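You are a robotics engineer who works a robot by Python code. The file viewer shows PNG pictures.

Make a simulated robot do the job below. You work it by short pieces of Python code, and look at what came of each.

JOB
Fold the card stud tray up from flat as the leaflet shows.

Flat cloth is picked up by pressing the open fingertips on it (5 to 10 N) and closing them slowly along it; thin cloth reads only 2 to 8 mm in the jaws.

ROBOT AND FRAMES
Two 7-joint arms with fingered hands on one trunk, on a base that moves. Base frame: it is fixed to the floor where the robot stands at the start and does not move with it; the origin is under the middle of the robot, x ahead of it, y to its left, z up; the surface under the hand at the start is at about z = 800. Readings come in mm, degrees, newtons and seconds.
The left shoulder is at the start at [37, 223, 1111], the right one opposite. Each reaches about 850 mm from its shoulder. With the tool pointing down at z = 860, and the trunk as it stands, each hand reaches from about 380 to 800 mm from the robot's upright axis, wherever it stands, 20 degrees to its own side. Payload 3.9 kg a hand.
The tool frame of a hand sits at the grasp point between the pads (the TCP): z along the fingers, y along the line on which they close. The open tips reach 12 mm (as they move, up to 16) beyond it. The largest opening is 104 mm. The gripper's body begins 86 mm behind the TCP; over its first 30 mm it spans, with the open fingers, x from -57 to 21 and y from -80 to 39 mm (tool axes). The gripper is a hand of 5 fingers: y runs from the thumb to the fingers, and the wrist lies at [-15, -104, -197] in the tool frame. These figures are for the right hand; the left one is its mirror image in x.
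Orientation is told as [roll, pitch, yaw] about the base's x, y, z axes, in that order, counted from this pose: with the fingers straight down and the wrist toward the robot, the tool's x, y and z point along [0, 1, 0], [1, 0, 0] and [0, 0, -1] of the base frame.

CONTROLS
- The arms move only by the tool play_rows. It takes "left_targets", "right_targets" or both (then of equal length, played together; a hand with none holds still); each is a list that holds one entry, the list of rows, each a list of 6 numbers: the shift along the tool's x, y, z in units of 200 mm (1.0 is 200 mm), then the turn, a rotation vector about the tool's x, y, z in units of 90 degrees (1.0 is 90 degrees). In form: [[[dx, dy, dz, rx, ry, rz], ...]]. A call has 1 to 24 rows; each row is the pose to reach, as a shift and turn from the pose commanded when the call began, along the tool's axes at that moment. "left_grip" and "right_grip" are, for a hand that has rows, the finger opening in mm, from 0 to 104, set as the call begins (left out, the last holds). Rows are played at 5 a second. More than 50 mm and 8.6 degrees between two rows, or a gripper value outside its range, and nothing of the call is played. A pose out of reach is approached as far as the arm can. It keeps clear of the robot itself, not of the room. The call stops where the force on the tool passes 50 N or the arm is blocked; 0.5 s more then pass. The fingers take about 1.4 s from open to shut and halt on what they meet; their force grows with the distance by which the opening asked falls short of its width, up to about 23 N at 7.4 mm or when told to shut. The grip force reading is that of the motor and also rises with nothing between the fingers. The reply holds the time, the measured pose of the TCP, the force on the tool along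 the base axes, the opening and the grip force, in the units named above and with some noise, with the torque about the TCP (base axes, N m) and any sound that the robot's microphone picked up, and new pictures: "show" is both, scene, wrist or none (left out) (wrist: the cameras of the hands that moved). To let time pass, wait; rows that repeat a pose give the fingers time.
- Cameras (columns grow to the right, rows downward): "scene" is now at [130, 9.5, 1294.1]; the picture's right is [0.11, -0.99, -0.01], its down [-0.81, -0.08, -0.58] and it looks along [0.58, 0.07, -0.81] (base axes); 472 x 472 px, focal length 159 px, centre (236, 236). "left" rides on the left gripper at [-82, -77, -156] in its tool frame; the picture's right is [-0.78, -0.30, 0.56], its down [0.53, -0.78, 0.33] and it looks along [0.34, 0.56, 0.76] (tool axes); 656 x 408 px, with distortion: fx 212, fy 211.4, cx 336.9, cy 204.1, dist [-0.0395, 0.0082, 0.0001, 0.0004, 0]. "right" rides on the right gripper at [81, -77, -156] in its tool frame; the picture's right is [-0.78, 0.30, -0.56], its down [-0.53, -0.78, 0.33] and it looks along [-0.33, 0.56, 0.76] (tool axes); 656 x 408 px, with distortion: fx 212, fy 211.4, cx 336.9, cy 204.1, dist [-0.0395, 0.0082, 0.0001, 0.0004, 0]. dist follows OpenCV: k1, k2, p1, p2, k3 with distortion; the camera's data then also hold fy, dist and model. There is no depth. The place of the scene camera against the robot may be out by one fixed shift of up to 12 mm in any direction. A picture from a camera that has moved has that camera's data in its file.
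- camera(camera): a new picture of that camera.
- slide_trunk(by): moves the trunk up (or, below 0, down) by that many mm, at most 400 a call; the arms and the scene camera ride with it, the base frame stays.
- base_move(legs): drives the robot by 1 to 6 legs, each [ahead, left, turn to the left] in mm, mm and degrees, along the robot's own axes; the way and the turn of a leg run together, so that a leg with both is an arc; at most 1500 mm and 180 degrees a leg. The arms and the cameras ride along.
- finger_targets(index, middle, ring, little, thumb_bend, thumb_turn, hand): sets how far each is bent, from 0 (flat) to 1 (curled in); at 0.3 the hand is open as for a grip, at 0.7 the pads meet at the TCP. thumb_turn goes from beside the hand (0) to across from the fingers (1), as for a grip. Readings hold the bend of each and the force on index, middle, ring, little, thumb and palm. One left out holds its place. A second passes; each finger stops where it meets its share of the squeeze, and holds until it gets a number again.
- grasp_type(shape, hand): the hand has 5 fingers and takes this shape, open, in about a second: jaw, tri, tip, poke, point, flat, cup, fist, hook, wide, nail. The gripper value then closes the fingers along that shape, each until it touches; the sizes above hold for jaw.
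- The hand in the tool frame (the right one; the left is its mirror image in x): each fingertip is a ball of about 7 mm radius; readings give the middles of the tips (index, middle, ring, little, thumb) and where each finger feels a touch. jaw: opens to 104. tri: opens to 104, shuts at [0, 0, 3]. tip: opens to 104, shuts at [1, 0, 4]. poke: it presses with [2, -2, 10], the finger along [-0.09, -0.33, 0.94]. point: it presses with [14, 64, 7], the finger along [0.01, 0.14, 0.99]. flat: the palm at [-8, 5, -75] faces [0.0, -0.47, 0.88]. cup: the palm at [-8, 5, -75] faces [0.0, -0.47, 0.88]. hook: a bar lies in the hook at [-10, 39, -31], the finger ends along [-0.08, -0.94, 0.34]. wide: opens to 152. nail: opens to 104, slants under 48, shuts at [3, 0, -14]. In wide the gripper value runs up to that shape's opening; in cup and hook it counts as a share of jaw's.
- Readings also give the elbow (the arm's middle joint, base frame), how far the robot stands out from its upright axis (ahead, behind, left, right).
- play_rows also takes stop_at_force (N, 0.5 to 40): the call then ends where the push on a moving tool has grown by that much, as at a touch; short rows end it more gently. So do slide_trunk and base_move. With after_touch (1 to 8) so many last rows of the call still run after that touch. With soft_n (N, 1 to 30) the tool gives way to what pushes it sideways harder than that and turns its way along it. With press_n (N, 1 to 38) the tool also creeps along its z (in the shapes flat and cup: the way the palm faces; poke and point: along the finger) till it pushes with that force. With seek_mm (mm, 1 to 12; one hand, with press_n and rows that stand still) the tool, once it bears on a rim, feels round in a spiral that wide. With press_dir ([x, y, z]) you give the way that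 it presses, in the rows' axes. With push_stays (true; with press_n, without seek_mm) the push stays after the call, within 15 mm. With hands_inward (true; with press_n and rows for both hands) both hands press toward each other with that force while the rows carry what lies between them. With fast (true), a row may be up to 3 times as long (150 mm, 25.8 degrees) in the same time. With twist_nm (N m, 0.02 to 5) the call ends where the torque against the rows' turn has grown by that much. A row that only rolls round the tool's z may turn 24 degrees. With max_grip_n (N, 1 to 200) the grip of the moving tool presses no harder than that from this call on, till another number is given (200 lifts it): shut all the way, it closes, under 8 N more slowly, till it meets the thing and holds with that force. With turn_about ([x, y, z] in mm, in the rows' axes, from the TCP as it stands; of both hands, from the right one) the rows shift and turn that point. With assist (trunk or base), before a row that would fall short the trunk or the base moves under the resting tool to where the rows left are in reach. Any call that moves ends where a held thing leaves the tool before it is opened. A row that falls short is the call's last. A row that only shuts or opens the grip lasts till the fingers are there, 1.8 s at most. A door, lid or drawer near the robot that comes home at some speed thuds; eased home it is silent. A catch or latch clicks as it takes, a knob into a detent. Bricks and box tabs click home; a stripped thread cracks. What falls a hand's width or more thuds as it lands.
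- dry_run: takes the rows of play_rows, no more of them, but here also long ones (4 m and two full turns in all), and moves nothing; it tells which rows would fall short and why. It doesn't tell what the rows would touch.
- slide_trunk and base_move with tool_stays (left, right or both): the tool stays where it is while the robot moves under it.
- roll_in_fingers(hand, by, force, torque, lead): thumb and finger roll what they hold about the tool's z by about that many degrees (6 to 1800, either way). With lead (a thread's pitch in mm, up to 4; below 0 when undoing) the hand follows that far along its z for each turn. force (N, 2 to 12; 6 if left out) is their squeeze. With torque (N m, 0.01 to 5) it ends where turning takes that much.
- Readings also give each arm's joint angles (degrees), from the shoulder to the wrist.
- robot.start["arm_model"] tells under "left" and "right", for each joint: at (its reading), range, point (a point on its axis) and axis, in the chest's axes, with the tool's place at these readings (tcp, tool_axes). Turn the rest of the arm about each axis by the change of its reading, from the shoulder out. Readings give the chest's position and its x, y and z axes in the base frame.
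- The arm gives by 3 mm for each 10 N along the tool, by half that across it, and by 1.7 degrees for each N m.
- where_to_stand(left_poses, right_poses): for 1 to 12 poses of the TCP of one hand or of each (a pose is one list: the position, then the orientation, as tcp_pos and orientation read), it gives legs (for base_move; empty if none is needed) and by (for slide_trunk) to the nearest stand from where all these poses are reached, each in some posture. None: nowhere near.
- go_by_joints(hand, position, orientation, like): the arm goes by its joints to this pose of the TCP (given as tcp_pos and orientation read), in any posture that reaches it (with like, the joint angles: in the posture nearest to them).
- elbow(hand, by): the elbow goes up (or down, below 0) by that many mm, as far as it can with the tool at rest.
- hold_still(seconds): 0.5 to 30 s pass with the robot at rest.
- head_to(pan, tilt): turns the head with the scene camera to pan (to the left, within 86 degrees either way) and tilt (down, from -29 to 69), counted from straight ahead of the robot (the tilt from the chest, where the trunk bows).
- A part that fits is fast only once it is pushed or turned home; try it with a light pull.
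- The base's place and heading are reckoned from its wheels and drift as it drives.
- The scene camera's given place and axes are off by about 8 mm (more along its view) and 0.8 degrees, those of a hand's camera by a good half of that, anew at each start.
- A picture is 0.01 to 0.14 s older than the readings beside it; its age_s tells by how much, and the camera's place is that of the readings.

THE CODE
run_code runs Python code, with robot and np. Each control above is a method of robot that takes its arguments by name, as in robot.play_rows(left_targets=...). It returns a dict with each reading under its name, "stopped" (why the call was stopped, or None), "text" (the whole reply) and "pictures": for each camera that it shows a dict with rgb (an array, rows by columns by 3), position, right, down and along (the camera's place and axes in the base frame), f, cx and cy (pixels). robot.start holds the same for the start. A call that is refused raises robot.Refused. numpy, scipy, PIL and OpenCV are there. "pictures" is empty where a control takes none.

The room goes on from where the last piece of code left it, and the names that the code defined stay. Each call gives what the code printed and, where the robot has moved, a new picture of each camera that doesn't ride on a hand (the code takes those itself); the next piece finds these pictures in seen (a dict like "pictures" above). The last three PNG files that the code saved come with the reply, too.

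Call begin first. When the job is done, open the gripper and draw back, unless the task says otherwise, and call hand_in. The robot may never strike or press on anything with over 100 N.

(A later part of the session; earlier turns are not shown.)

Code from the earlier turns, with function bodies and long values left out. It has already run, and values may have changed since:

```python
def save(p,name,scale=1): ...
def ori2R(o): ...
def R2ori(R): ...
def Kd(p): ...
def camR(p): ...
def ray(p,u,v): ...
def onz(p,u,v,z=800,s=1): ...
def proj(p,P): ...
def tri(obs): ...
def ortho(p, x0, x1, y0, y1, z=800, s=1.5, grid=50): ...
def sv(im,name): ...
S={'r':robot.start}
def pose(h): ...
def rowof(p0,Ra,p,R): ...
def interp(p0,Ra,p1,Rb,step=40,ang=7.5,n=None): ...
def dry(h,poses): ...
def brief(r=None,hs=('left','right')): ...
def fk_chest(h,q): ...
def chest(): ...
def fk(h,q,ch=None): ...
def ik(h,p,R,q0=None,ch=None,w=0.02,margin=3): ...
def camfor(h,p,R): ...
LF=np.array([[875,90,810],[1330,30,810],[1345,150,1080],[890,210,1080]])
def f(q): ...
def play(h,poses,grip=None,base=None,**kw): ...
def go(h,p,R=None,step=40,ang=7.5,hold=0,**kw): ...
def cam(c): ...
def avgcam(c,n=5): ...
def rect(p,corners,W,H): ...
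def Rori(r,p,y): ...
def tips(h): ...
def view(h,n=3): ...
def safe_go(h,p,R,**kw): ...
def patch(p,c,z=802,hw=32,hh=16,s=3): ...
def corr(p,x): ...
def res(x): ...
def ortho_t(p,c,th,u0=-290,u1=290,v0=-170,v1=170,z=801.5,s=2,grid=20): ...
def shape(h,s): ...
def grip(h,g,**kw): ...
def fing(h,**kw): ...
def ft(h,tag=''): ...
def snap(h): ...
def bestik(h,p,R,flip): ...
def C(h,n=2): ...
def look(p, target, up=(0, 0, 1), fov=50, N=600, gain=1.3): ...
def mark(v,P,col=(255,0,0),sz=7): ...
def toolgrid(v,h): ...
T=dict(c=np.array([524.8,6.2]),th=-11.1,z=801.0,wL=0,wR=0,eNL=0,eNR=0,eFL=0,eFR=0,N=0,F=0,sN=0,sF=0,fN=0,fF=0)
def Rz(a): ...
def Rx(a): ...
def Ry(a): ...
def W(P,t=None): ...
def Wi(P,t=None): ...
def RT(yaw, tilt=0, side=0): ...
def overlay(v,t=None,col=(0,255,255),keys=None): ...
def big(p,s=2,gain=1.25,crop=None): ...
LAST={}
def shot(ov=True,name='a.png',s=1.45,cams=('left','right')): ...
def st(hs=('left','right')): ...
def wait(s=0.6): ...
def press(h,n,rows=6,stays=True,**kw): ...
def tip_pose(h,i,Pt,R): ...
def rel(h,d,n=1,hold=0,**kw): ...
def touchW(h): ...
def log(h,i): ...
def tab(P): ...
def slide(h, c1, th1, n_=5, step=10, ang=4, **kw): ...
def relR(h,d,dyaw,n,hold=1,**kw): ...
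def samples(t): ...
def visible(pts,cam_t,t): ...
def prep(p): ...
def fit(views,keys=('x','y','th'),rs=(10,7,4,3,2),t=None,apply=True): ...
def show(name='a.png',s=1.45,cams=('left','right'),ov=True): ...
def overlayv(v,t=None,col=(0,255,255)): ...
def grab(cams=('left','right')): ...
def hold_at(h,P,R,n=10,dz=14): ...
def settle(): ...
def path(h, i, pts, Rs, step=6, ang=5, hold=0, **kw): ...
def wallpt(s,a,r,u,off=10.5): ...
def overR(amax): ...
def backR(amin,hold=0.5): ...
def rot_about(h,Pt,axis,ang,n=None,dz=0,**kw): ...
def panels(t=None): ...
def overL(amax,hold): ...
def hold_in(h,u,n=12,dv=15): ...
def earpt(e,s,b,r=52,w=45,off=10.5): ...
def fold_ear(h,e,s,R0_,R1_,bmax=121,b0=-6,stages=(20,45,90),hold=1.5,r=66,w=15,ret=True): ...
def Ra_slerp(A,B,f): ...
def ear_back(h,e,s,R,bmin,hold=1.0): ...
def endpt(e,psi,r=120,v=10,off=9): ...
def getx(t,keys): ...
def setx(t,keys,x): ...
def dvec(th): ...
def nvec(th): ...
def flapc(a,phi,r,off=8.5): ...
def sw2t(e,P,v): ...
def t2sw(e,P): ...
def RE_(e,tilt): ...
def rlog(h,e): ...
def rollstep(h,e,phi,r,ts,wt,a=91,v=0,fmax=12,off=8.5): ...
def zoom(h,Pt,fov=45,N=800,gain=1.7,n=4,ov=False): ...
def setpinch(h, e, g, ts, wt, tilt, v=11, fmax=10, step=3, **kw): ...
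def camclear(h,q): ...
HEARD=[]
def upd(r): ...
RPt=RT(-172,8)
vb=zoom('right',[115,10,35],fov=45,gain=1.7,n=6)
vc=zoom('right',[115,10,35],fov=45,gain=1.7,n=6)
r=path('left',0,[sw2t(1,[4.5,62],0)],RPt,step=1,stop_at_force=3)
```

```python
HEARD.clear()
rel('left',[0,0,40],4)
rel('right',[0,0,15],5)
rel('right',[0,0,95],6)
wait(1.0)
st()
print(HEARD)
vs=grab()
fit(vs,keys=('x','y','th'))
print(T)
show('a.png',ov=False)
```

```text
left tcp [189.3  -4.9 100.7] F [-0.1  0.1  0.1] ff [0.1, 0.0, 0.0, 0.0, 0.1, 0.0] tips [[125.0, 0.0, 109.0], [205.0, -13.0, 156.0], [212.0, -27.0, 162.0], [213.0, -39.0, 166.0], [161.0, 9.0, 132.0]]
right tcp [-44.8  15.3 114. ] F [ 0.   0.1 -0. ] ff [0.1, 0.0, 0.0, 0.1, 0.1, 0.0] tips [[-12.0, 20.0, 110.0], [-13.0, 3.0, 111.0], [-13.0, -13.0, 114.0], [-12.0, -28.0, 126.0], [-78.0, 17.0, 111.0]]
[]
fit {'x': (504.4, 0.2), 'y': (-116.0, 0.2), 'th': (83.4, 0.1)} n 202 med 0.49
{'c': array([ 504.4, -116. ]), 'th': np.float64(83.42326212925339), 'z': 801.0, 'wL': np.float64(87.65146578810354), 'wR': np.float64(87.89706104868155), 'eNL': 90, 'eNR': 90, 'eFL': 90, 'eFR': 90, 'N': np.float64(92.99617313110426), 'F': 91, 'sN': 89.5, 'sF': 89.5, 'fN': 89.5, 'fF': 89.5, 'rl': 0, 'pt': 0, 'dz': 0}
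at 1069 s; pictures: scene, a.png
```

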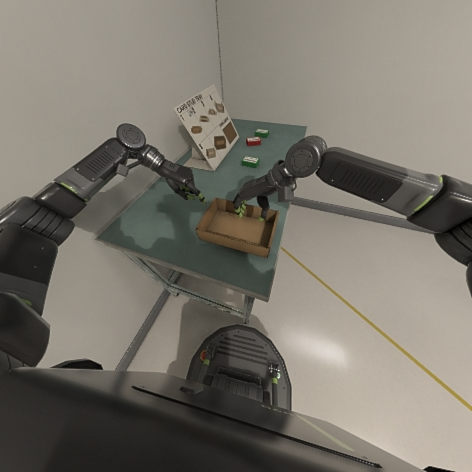

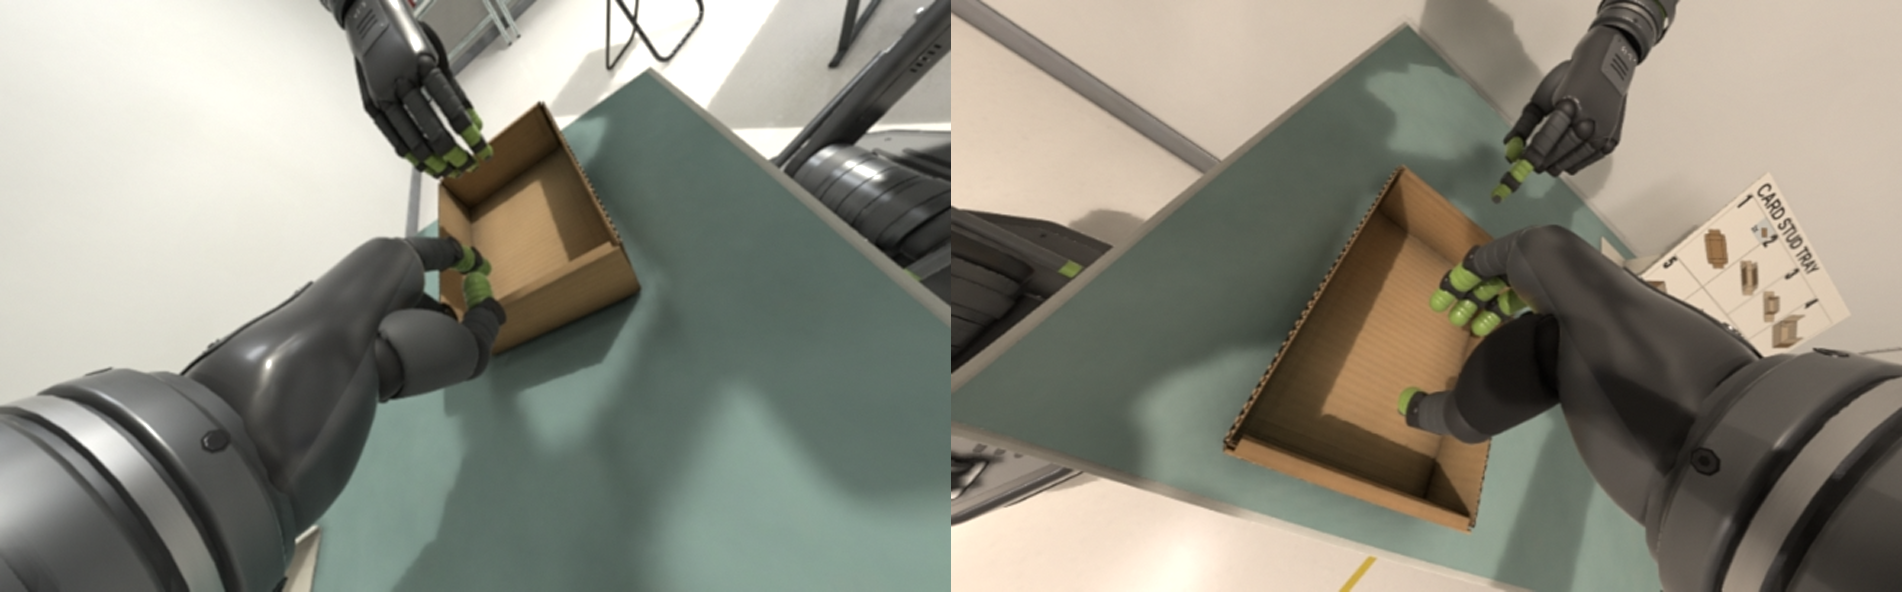

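```python
HEARD.clear()
rel('left',[30,0,30],2)
rel('right',[0,0,20],2)
shape('right','point')
RPr=RT(-8,8)
r=path('right',0,[sw2t(-1,[4.5,125],0),sw2t(-1,[4.5,88],0)],RPr,step=15,ang=5)
wait(0.6)
st()
vs=grab()
t=dict(T)
fit([vs[1]],keys=('x','y','th'),apply=False)
fit([vs[0]],keys=('x','y','th'),apply=False)
print(T['c'],T['th'],HEARD)
show('a.png',ov=False)
v=zoom('right',sw2t(-1,[4.5,66],0),fov=50,ov=True); sv(v['rgb'],'b.png')
```

```text
left tcp [214.   -4.9 131.1] F [-0.   0.4  0.2] ff [0.0, 0.0, 0.1, 0.0, 0.0, 0.0] tips [[150.0, 0.0, 140.0], [230.0, -13.0, 187.0], [237.0, -27.0, 192.0], [238.0, -39.0, 196.0], [185.0, 9.0, 162.0]]
right tcp [-188.5   -4.4   79.7] F [-0.1 -0.4  0.1] ff [0.1, 0.0, 0.0, 0.1, 0.0, 0.0] tips [[-126.0, -0.0, 88.0], [-206.0, -11.0, 136.0], [-211.0, -27.0, 141.0], [-212.0, -38.0, 145.0], [-160.0, 10.0, 110.0]]
fit {'x': (504.8, 0.3), 'y': (-115.2, 0.7), 'th': (81.9, 0.1)} n 90 med 0.6
fit {'x': (504.1, 0.2), 'y': (-118.5, 0.4), 'th': (83.7, 0.1)} n 122 med 0.48
[ 504.4 -116. ] 83.42326212925339 []
at 1077 s; pictures: scene, a.png, b.png
```

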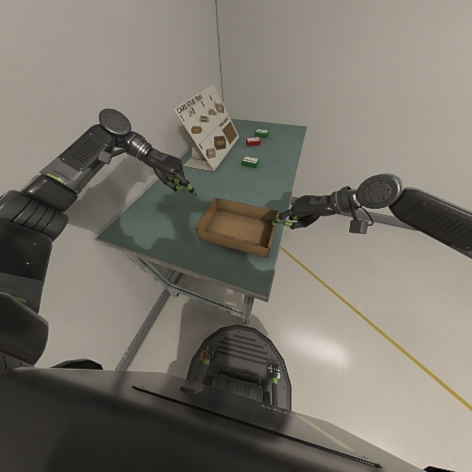

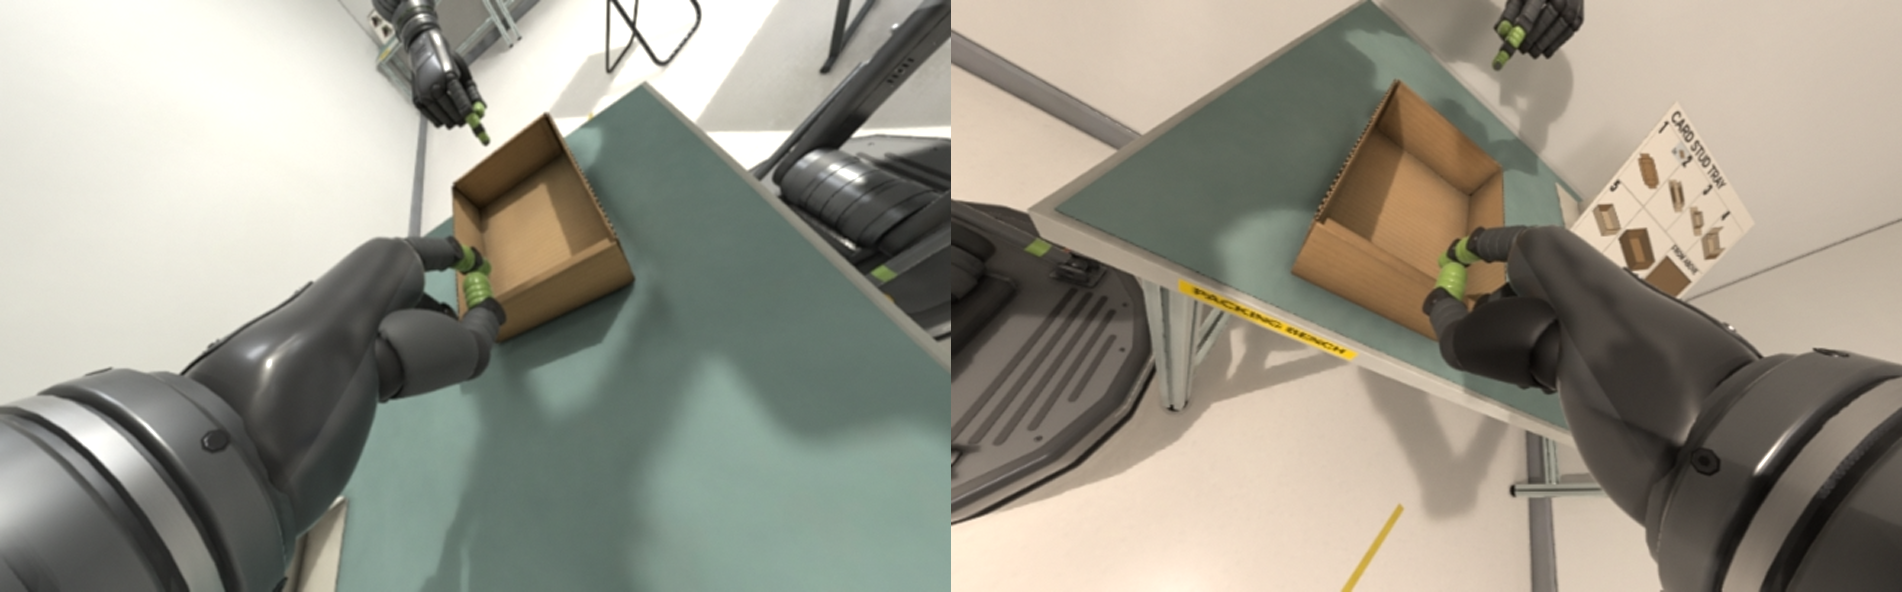

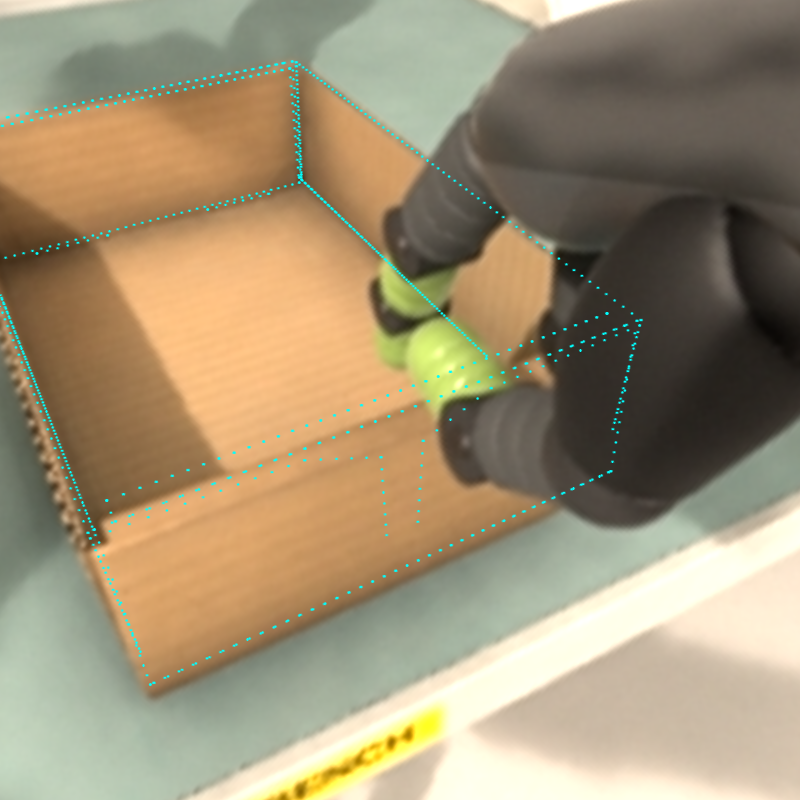

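```python
T['c']=np.array([504.9,-119.5]); T['th']=83.4
fit([vs[1]],keys=('x','y','th'),rs=(4,3,2),apply=False)
fit(vs,keys=('x','y','th','N'),rs=(4,3,2),apply=False)
print(T['c'],T['th'],T['N'])
v=zoom('right',sw2t(-1,[4.5,66],0),fov=50,ov=True); 
v2=zoom('left',sw2t(-1,[4.5,50],0),fov=30,ov=True); sv(np.hstack([v['rgb'],v2['rgb']]),'b.png')
```

```text
fit {'x': (503.4, 0.3), 'y': (-122.1, 0.6), 'th': (82.5, 0.1)} n 87 med 0.56
fit {'x': (504.4, 0.2), 'y': (-118.9, 0.4), 'th': (83.3, 0.1), 'N': (96.1, 1.0)} n 212 med 0.54
[ 504.9 -119.5] 83.4 92.99617313110426
at 1077 s; pictures: b.png
```

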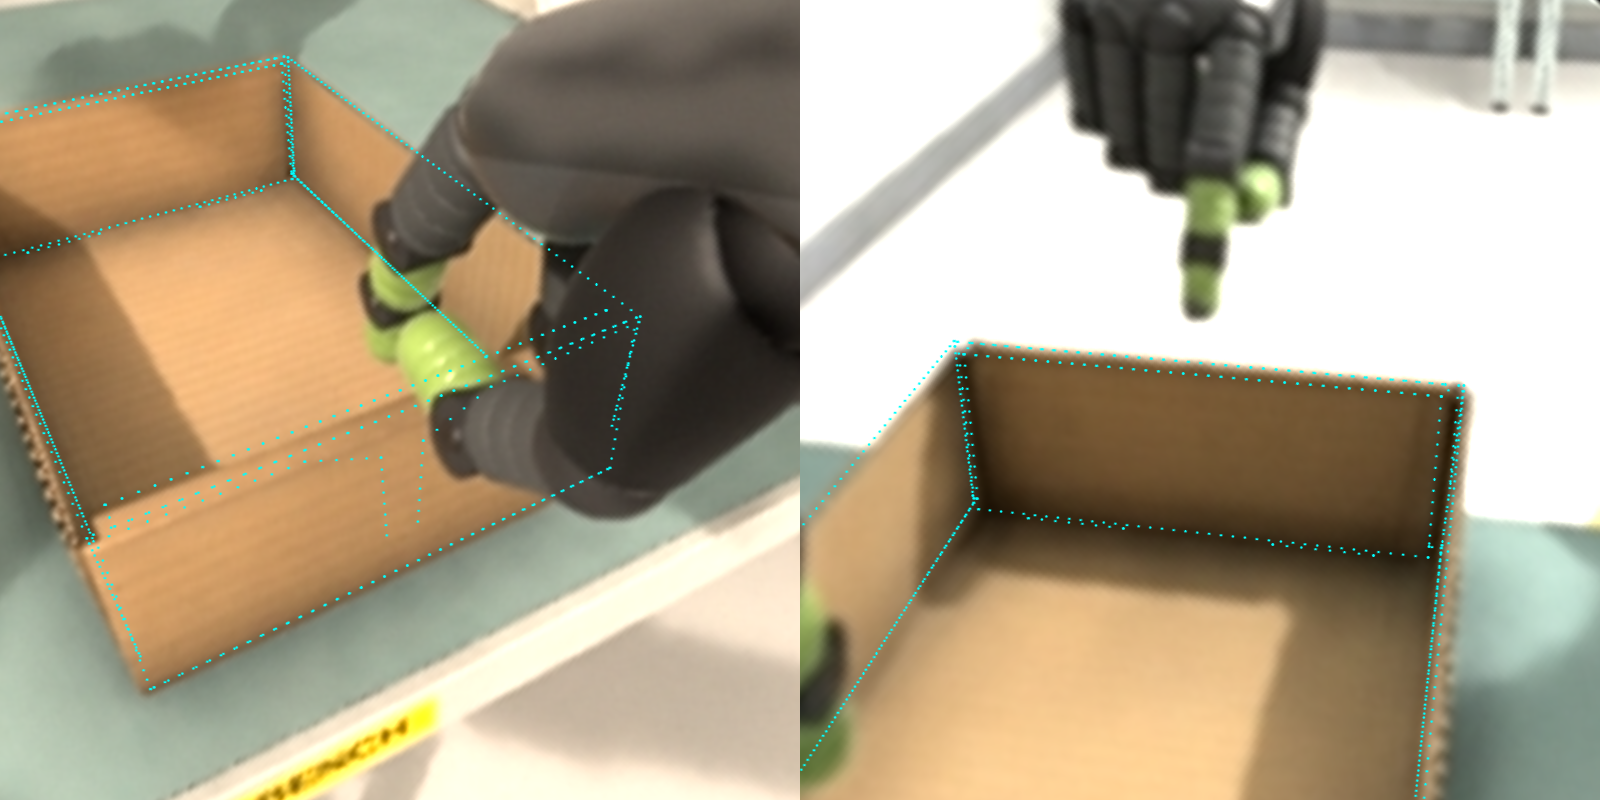

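```python
HEARD.clear()
r=path('right',0,[sw2t(-1,[4.5,80],0)],RPr,step=3)
r=path('right',0,[sw2t(-1,[4.5,62],0)],RPr,step=1,stop_at_force=3)
log('right',0)
print(HEARD)
grab()
v=zoom('right',sw2t(-1,[4.5,66],0),fov=50); 
v2=zoom('left',sw2t(-1,[4.5,50],0),fov=30); sv(np.hstack([v['rgb'],v2['rgb']]),'b.png')
```

```text
STOP stopped in row 15 (right hand): the force on the tool changed by as much as was asked; the
[-123.3    1.3   70.4] F [0.8 0.3 0.9] [1.1, 0.0, 0.0, 0.0, 0.1, 0.0] [[-126.8, 1.1, 66.3], None, None, None, None]
[]
at 1082 s; pictures: scene, b.png
```

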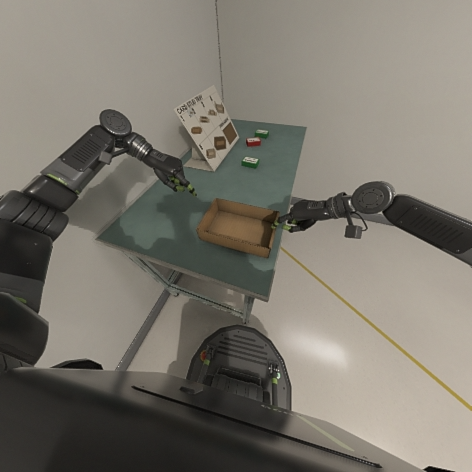

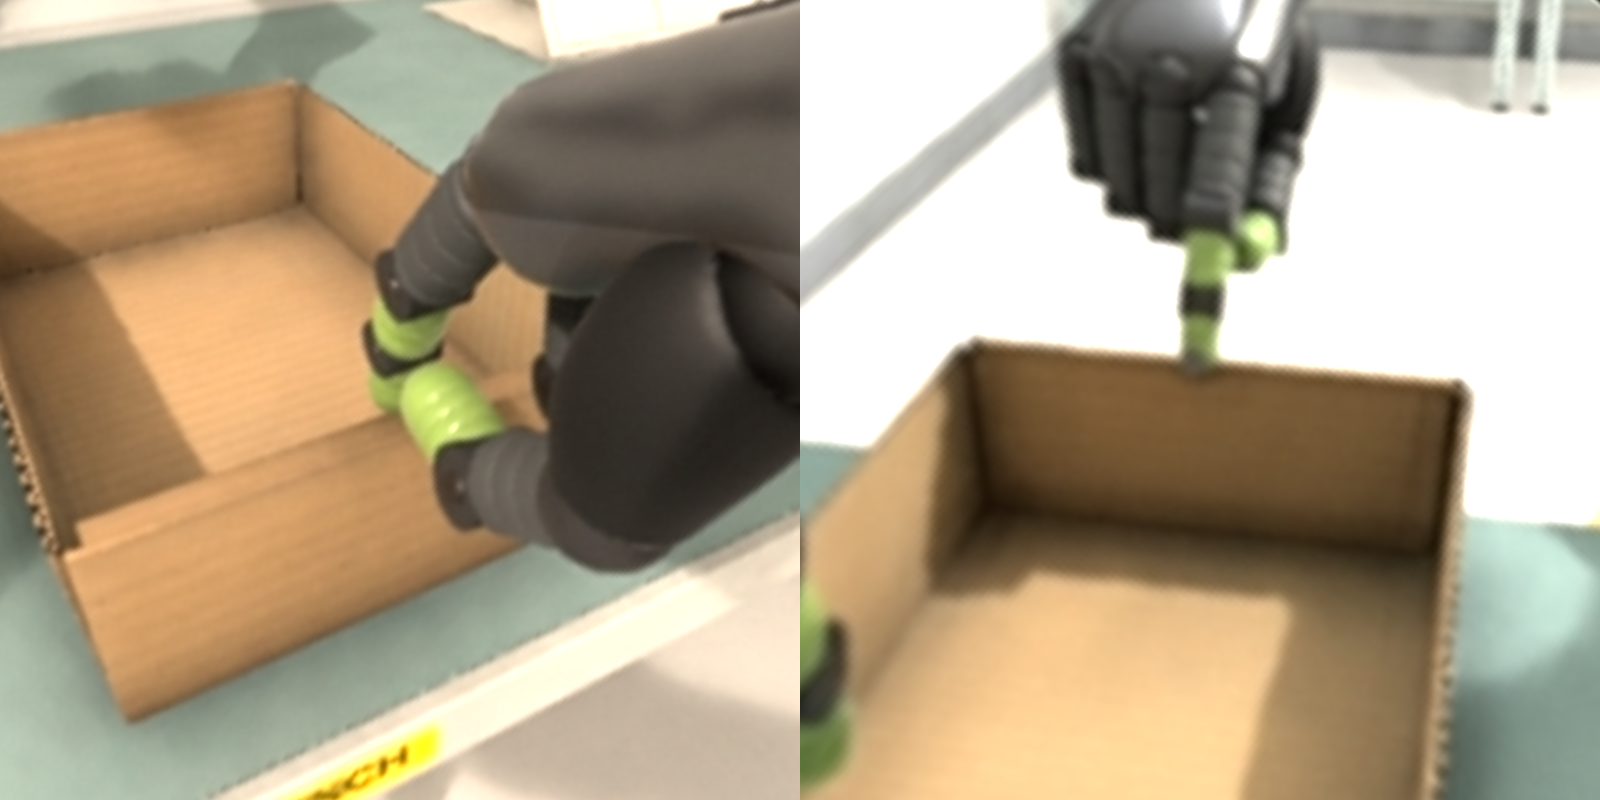

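```python
HEARD.clear()
r=path('right',0,[[-124,1,80],[-129,1,80]],RPr,step=3)
r=path('right',0,[[-129,1,62]],RPr,step=1,stop_at_force=3)
log('right',0)
print(HEARD)
v=zoom('right',sw2t(-1,[4.5,66],0),fov=50); 
v2=zoom('left',sw2t(-1,[4.5,50],0),fov=30); sv(np.hstack([v['rgb'],v2['rgb']]),'b.png')
```

```text
STOP stopped in row 13 (right hand): the force on the tool changed by as much as was asked; the
[-127.6    0.4   70.7] F [-0.1  0.1  1.8] [2.0, 0.0, 0.1, 0.0, 0.0, 0.1] [[-126.8, -0.7, 64.7], None, None, None, None]
[]
at 1087 s; pictures: scene, b.png
```

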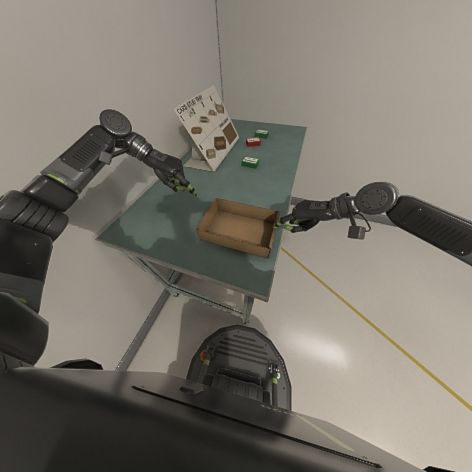

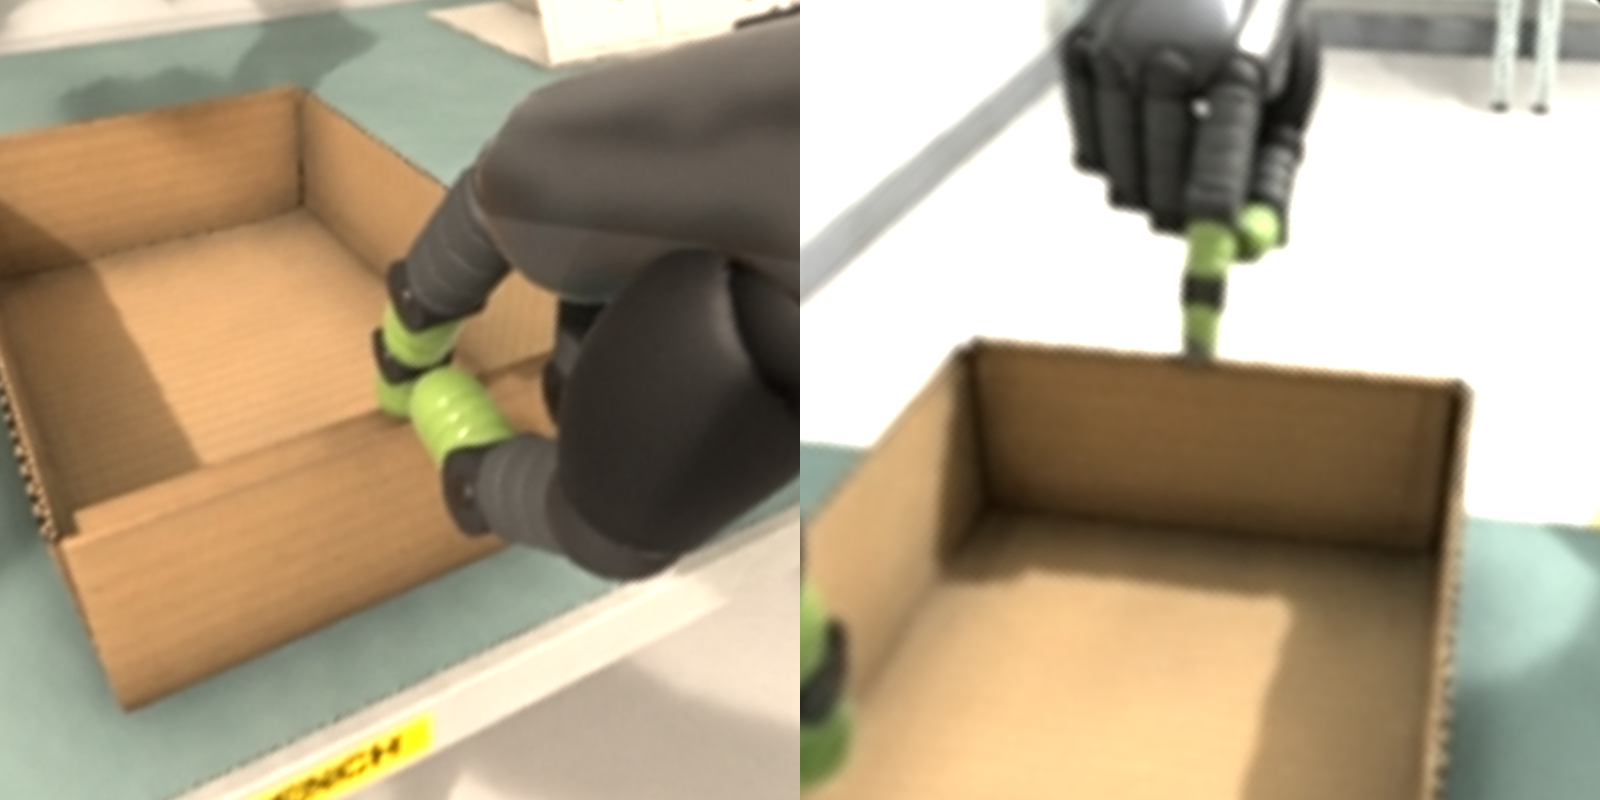

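```python
HEARD.clear()
for k in range(8):
    rel('right',[0,0,-0.8],1,hold=2)
    log('right',0)
    Fz=np.array(S['r'].get('right_mean force') or S['r']['right_contact_force'])[2]
    if Fz>9: break
wait(3); log('right',0)
print(HEARD)
rel('right',[0,0,8],8); rel('right',[0,0,20],2); wait(1); log('right',0)
print(HEARD)
v=zoom('right',sw2t(-1,[4.5,66],0),fov=50); 
v2=zoom('left',sw2t(-1,[4.5,50],0),fov=30); sv(np.hstack([v['rgb'],v2['rgb']]),'b.png')
```

```text
[-128.4    0.1   71.3] F [-0.1 -0.2  2.3] [1.8, 0.0, 0.0, 0.1, 0.1, 0.0] [[-127.4, -0.9, 65.8], None, None, None, None]
[-128.9   -0.6   70.3] F [-0.3  0.4  4. ] [3.8, 0.0, 0.1, 0.0, 0.0, 0.0] [[-127.7, -0.3, 65.6], None, None, None, None]
[-128.8   -0.8   70.3] F [-0.2  0.5  3.9] [3.8, 0.1, 0.0, 0.0, 0.0, 0.1] [[-128.2, -0.9, 65.8], None, None, None, None]
[-128.2   -0.6   70.8] F [-0.5  0.5  5.4] [5.6, 0.0, 0.0, 0.0, 0.0, 0.0] [[-128.0, -1.2, 66.2], None, None, None, None]
[-128.7   -0.8   70.7] F [-0.3  0.7  5.1] [5.6, 0.0, 0.0, 0.0, 0.1, 0.0] [[-127.5, -1.8, 65.4], None, None, None, None]
[-127.9   -1.8   70. ] F [-0.3  0.2  7.3] [7.5, 0.1, 0.0, 0.0, 0.1, 0.0] [[-127.0, -2.5, 66.2], None, None, None, None]
[-127.8   -1.    69.9] F [-0.6  0.1  7.1] [6.9, 0.1, 0.0, 0.0, 0.0, 0.1] [[-127.4, -1.9, 65.1], None, None, None, None]
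[-126.5   -2.    69.1] F [-0.6 -0.6  8.3] [7.8, 0.0, 0.0, 0.0, 0.0, 0.0] [[-127.6, -1.5, 65.8], None, None, None, None]
[-126.7   -2.1   69.6] F [-0.8 -0.2  8.3] [7.4, 0.0, 0.0, 0.0, 0.1, 0.1] [[-126.6, -0.9, 65.2], None, None, None, None]
[]
[-130.1   -0.7   92.1] F [-0.   0.2 -0.2] [0.0, 0.0, 0.1, 0.0, 0.1, 0.1] []
[]
at 1101 s; pictures: scene, b.png
```

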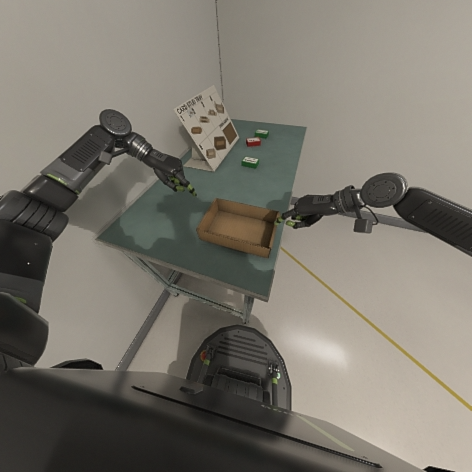

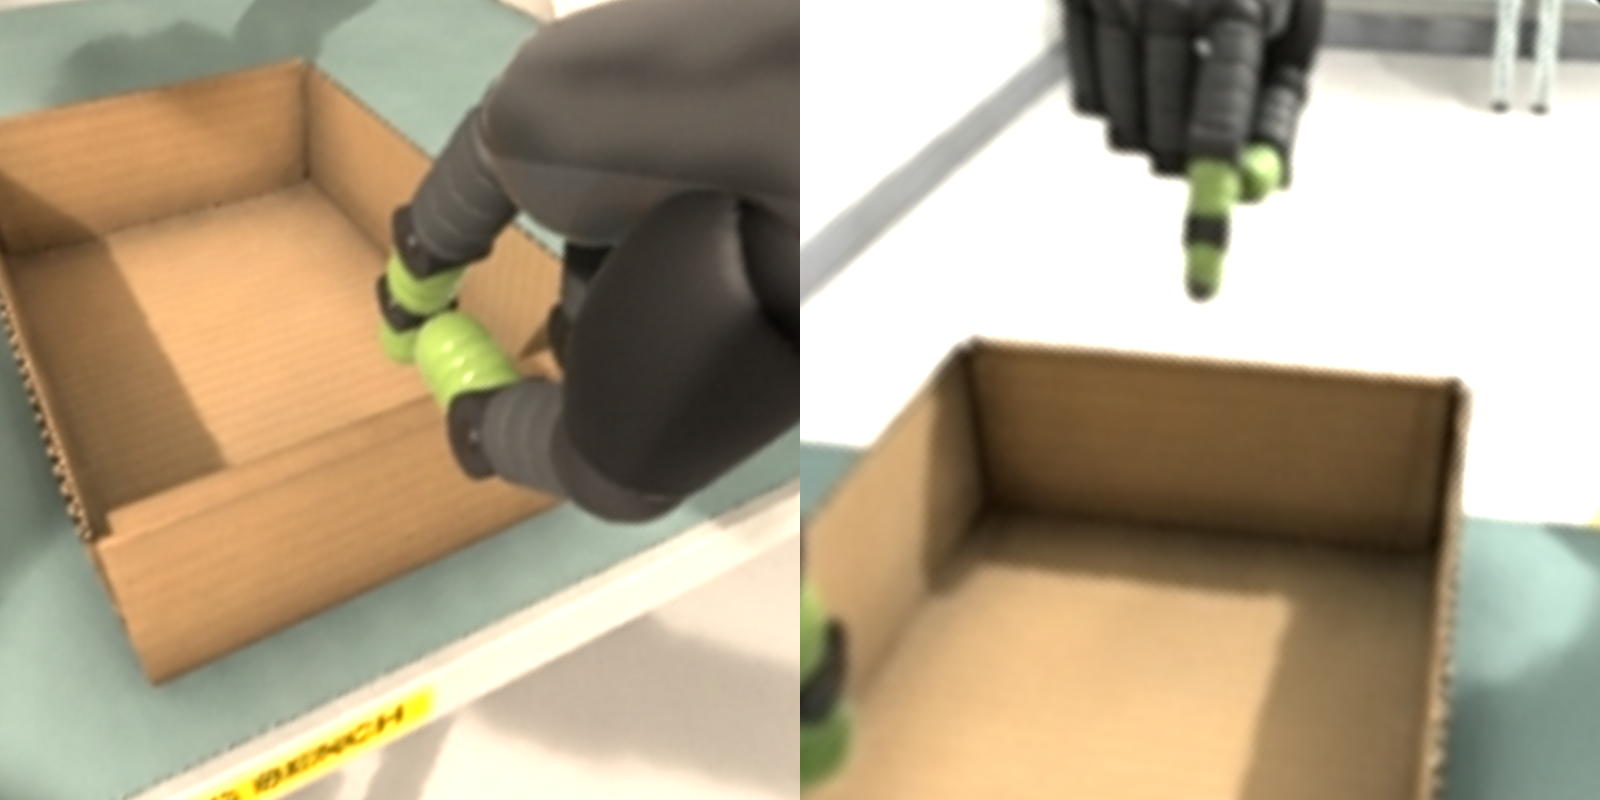

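```python
HEARD.clear()
rel('right',[0,0,70],3)
shape('right','jaw'); shape('left','jaw')
st()
print(LF if np.size(LF)<30 else np.shape(LF))
vs=grab(); show('a.png',ov=False)
print(HEARD)
import os; print(sorted(os.listdir('.'))[:80])
```

```text
left tcp [217.4  -3.9 131. ] F [-0.5 -0.6 -0.6] ff [0.0, 0.0, 0.1, 0.0, 0.0, 0.0] tips [[160.0, -6.0, 137.0], [168.0, -22.0, 134.0], [167.0, -39.0, 137.0], [178.0, -54.0, 152.0], [271.0, 5.0, 120.0]]
right tcp [-192.9   -3.2  153.1] F [ 0.1 -0.2 -0.2] ff [0.1, 0.0, 0.0, 0.0, 0.0, 0.0] tips [[-135.0, -5.0, 158.0], [-136.0, -22.0, 157.0], [-139.0, -38.0, 161.0], [-148.0, -52.0, 178.0], [-251.0, 5.0, 143.0]]
[[ 875   90  810]
 [1330   30  810]
 [1345  150 1080]
 [ 890  210 1080]]
[]
['.link', '.mark', '.new', '.shown', 'a.png', 'b.png', 'left.png', 'now.json', 'o.png', 'pics', 'printed.txt', 'r.png', 'right.png', 'scene.png']
at 1107 s; pictures: scene, a.png
```

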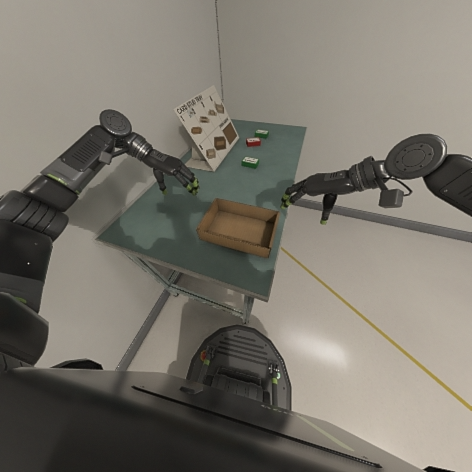

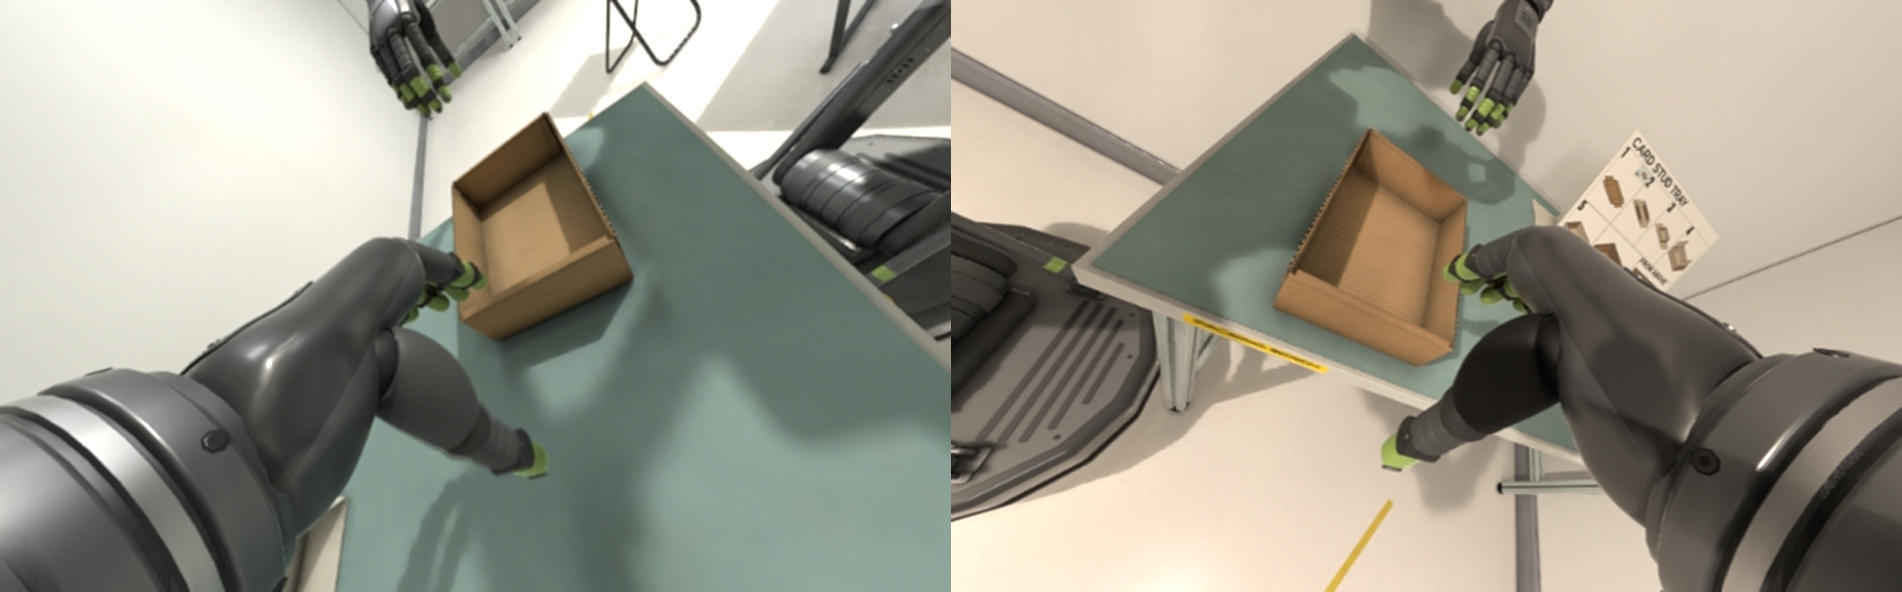

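```python
for yaw in (-8,-25,-45):
  for tilt in (8,25,40):
    for p in ([650,-230,1000],[720,-230,1000]):
        R=RT(yaw,tilt); p=np.array(p,float); c_=camfor('right',p,R)
        uv=proj(c_,LF.astype(float)).round(0)
        tx=dry('right',interp(*pose('right'),p,R)[-24:])
        print(yaw,tilt,p,np.round(c_['position']),uv.tolist(),'every row is in reach' in tx)
```

```text
-8 8 [ 650. -230. 1000.] [ 547. -304. 1144.] [[362.0, 179.0], [453.0, 238.0], [522.0, 179.0], [440.0, 84.0]] True
-8 8 [ 720. -230. 1000.] [ 617. -304. 1144.] [[343.0, 168.0], [443.0, 233.0], [514.0, 170.0], [422.0, 65.0]] False
-8 25 [ 650. -230. 1000.] [ 537. -341. 1109.] [[336.0, 212.0], [427.0, 264.0], [473.0, 201.0], [394.0, 125.0]] True
-8 25 [ 720. -230. 1000.] [ 607. -341. 1109.] [[317.0, 203.0], [418.0, 260.0], [465.0, 193.0], [377.0, 110.0]] False
-8 40 [ 650. -230. 1000.] [ 531. -364. 1070.] [[316.0, 243.0], [411.0, 290.0], [441.0, 223.0], [362.0, 157.0]] True
-8 40 [ 720. -230. 1000.] [ 601. -364. 1070.] [[297.0, 235.0], [401.0, 286.0], [433.0, 216.0], [347.0, 144.0]] False
-25 8 [ 650. -230. 1000.] [ 530. -271. 1144.] [[333.0, 149.0], [426.0, 189.0], [482.0, 121.0], [398.0, 34.0]] True
-25 8 [ 720. -230. 1000.] [ 600. -271. 1144.] [[312.0, 143.0], [416.0, 186.0], [474.0, 114.0], [377.0, 14.0]] False
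-25 25 [ 650. -230. 1000.] [ 510. -303. 1109.] [[306.0, 186.0], [394.0, 220.0], [430.0, 157.0], [354.0, 87.0]] True
-25 25 [ 720. -230. 1000.] [ 580. -303. 1109.] [[285.0, 180.0], [386.0, 218.0], [424.0, 151.0], [336.0, 72.0]] True
-25 40 [ 650. -230. 1000.] [ 498. -323. 1070.] [[284.0, 219.0], [372.0, 249.0], [397.0, 187.0], [324.0, 126.0]] True
-25 40 [ 720. -230. 1000.] [ 568. -323. 1070.] [[262.0, 214.0], [364.0, 248.0], [390.0, 181.0], [308.0, 113.0]] True
-45 8 [ 650. -230. 1000.] [ 523. -227. 1144.] [[290.0, 120.0], [388.0, 138.0], [432.0, 57.0], [334.0, -35.0]] True
-45 8 [ 720. -230. 1000.] [ 593. -227. 1144.] [[265.0, 118.0], [380.0, 138.0], [425.0, 51.0], [304.0, -61.0]] True
-45 25 [ 650. -230. 1000.] [ 493. -251. 1109.] [[262.0, 160.0], [354.0, 177.0], [382.0, 109.0], [298.0, 37.0]] True
-45 25 [ 720. -230. 1000.] [ 563. -251. 1109.] [[238.0, 158.0], [346.0, 177.0], [376.0, 104.0], [275.0, 17.0]] True
-45 40 [ 650. -230. 1000.] [ 475. -265. 1070.] [[238.0, 195.0], [328.0, 211.0], [348.0, 147.0], [272.0, 84.0]] True
-45 40 [ 720. -230. 1000.] [ 545. -265. 1070.] [[213.0, 193.0], [321.0, 211.0], [343.0, 142.0], [252.0, 67.0]] True
at 1116 s; pictures: scene
```

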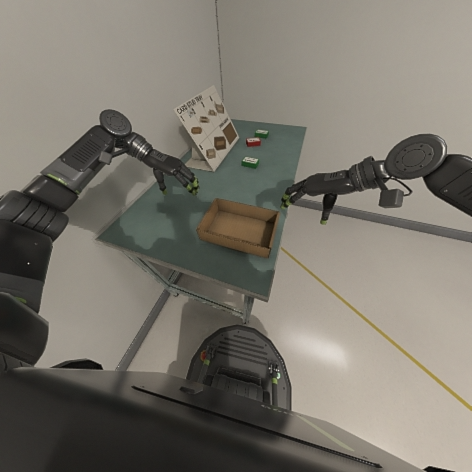

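```python
HEARD.clear()
rel('right',[0,0,50],2)
safe_go('right',[740,-200,1000],RT(-45,25))
wait(0.6)
c_=C('right',4)
v=look(c_,LF.mean(0),fov=48,N=1200,gain=1.15); sv(v['rgb'],'b.png')
sv(big(c_,1.6)['rgb'],'a.png')
print(HEARD)
```

```text
t 1121.2 stopped None
  right [738.5, -197.4, 1001.0] [-0.1, -24.9, 38.5] F [0.4, 0.4, -0.4] open 103.8 ff [0.0, 0.0, 0.1, 0.1, 0.1, 0.1] J [ 93.  14. -80.  54.  83. -34.   0.]
[]
at 1125 s; pictures: scene, b.png, a.png
```

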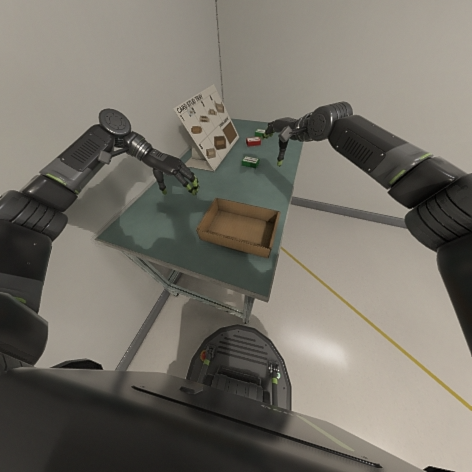

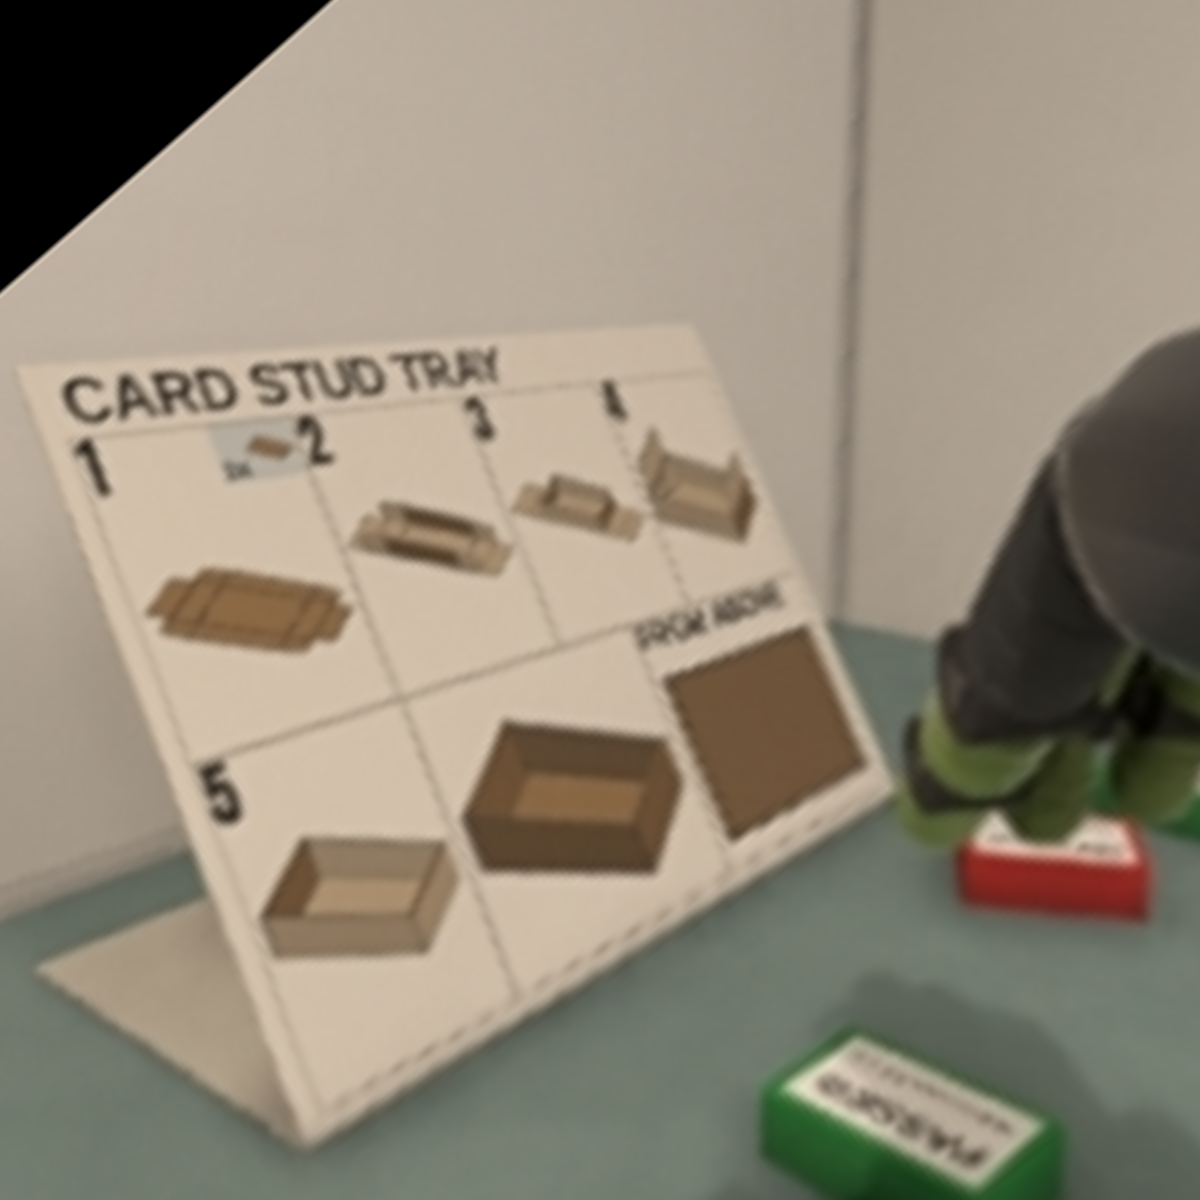

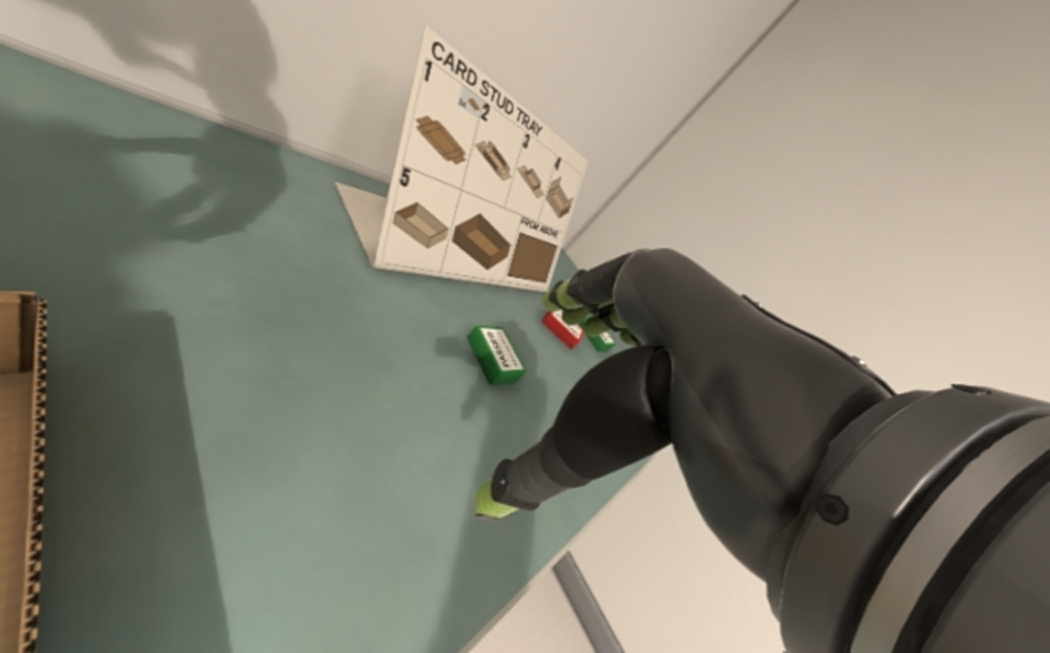

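```python
HEARD.clear()
safe_go('right',[620,-130,975],RT(-8,0))
wait(0.8)
c_=C('right',5); LAST['right']=c_
print(Wi(np.array(c_['position'])))
v=look(c_,W([0,0,25]),up=tuple(Rz(T['th'])@np.array([0,-1,0.])),fov=70,N=1200,gain=1.5); sv(v['rgb'],'b.png')
print(HEARD)
```

```text
t 1128.8 stopped None
  right [620.3, -130.8, 974.8] [0.1, 0.0, 75.6] F [1.1, 0.0, 0.4] open 103.8 ff [0.0, 0.0, 0.0, 0.0, 0.1, 0.1] J [ 96.   1. -76.  42. 102. -70. -37.]
[-64.1 -28.3 324.7]
[]
at 1133 s; pictures: scene, b.png
```

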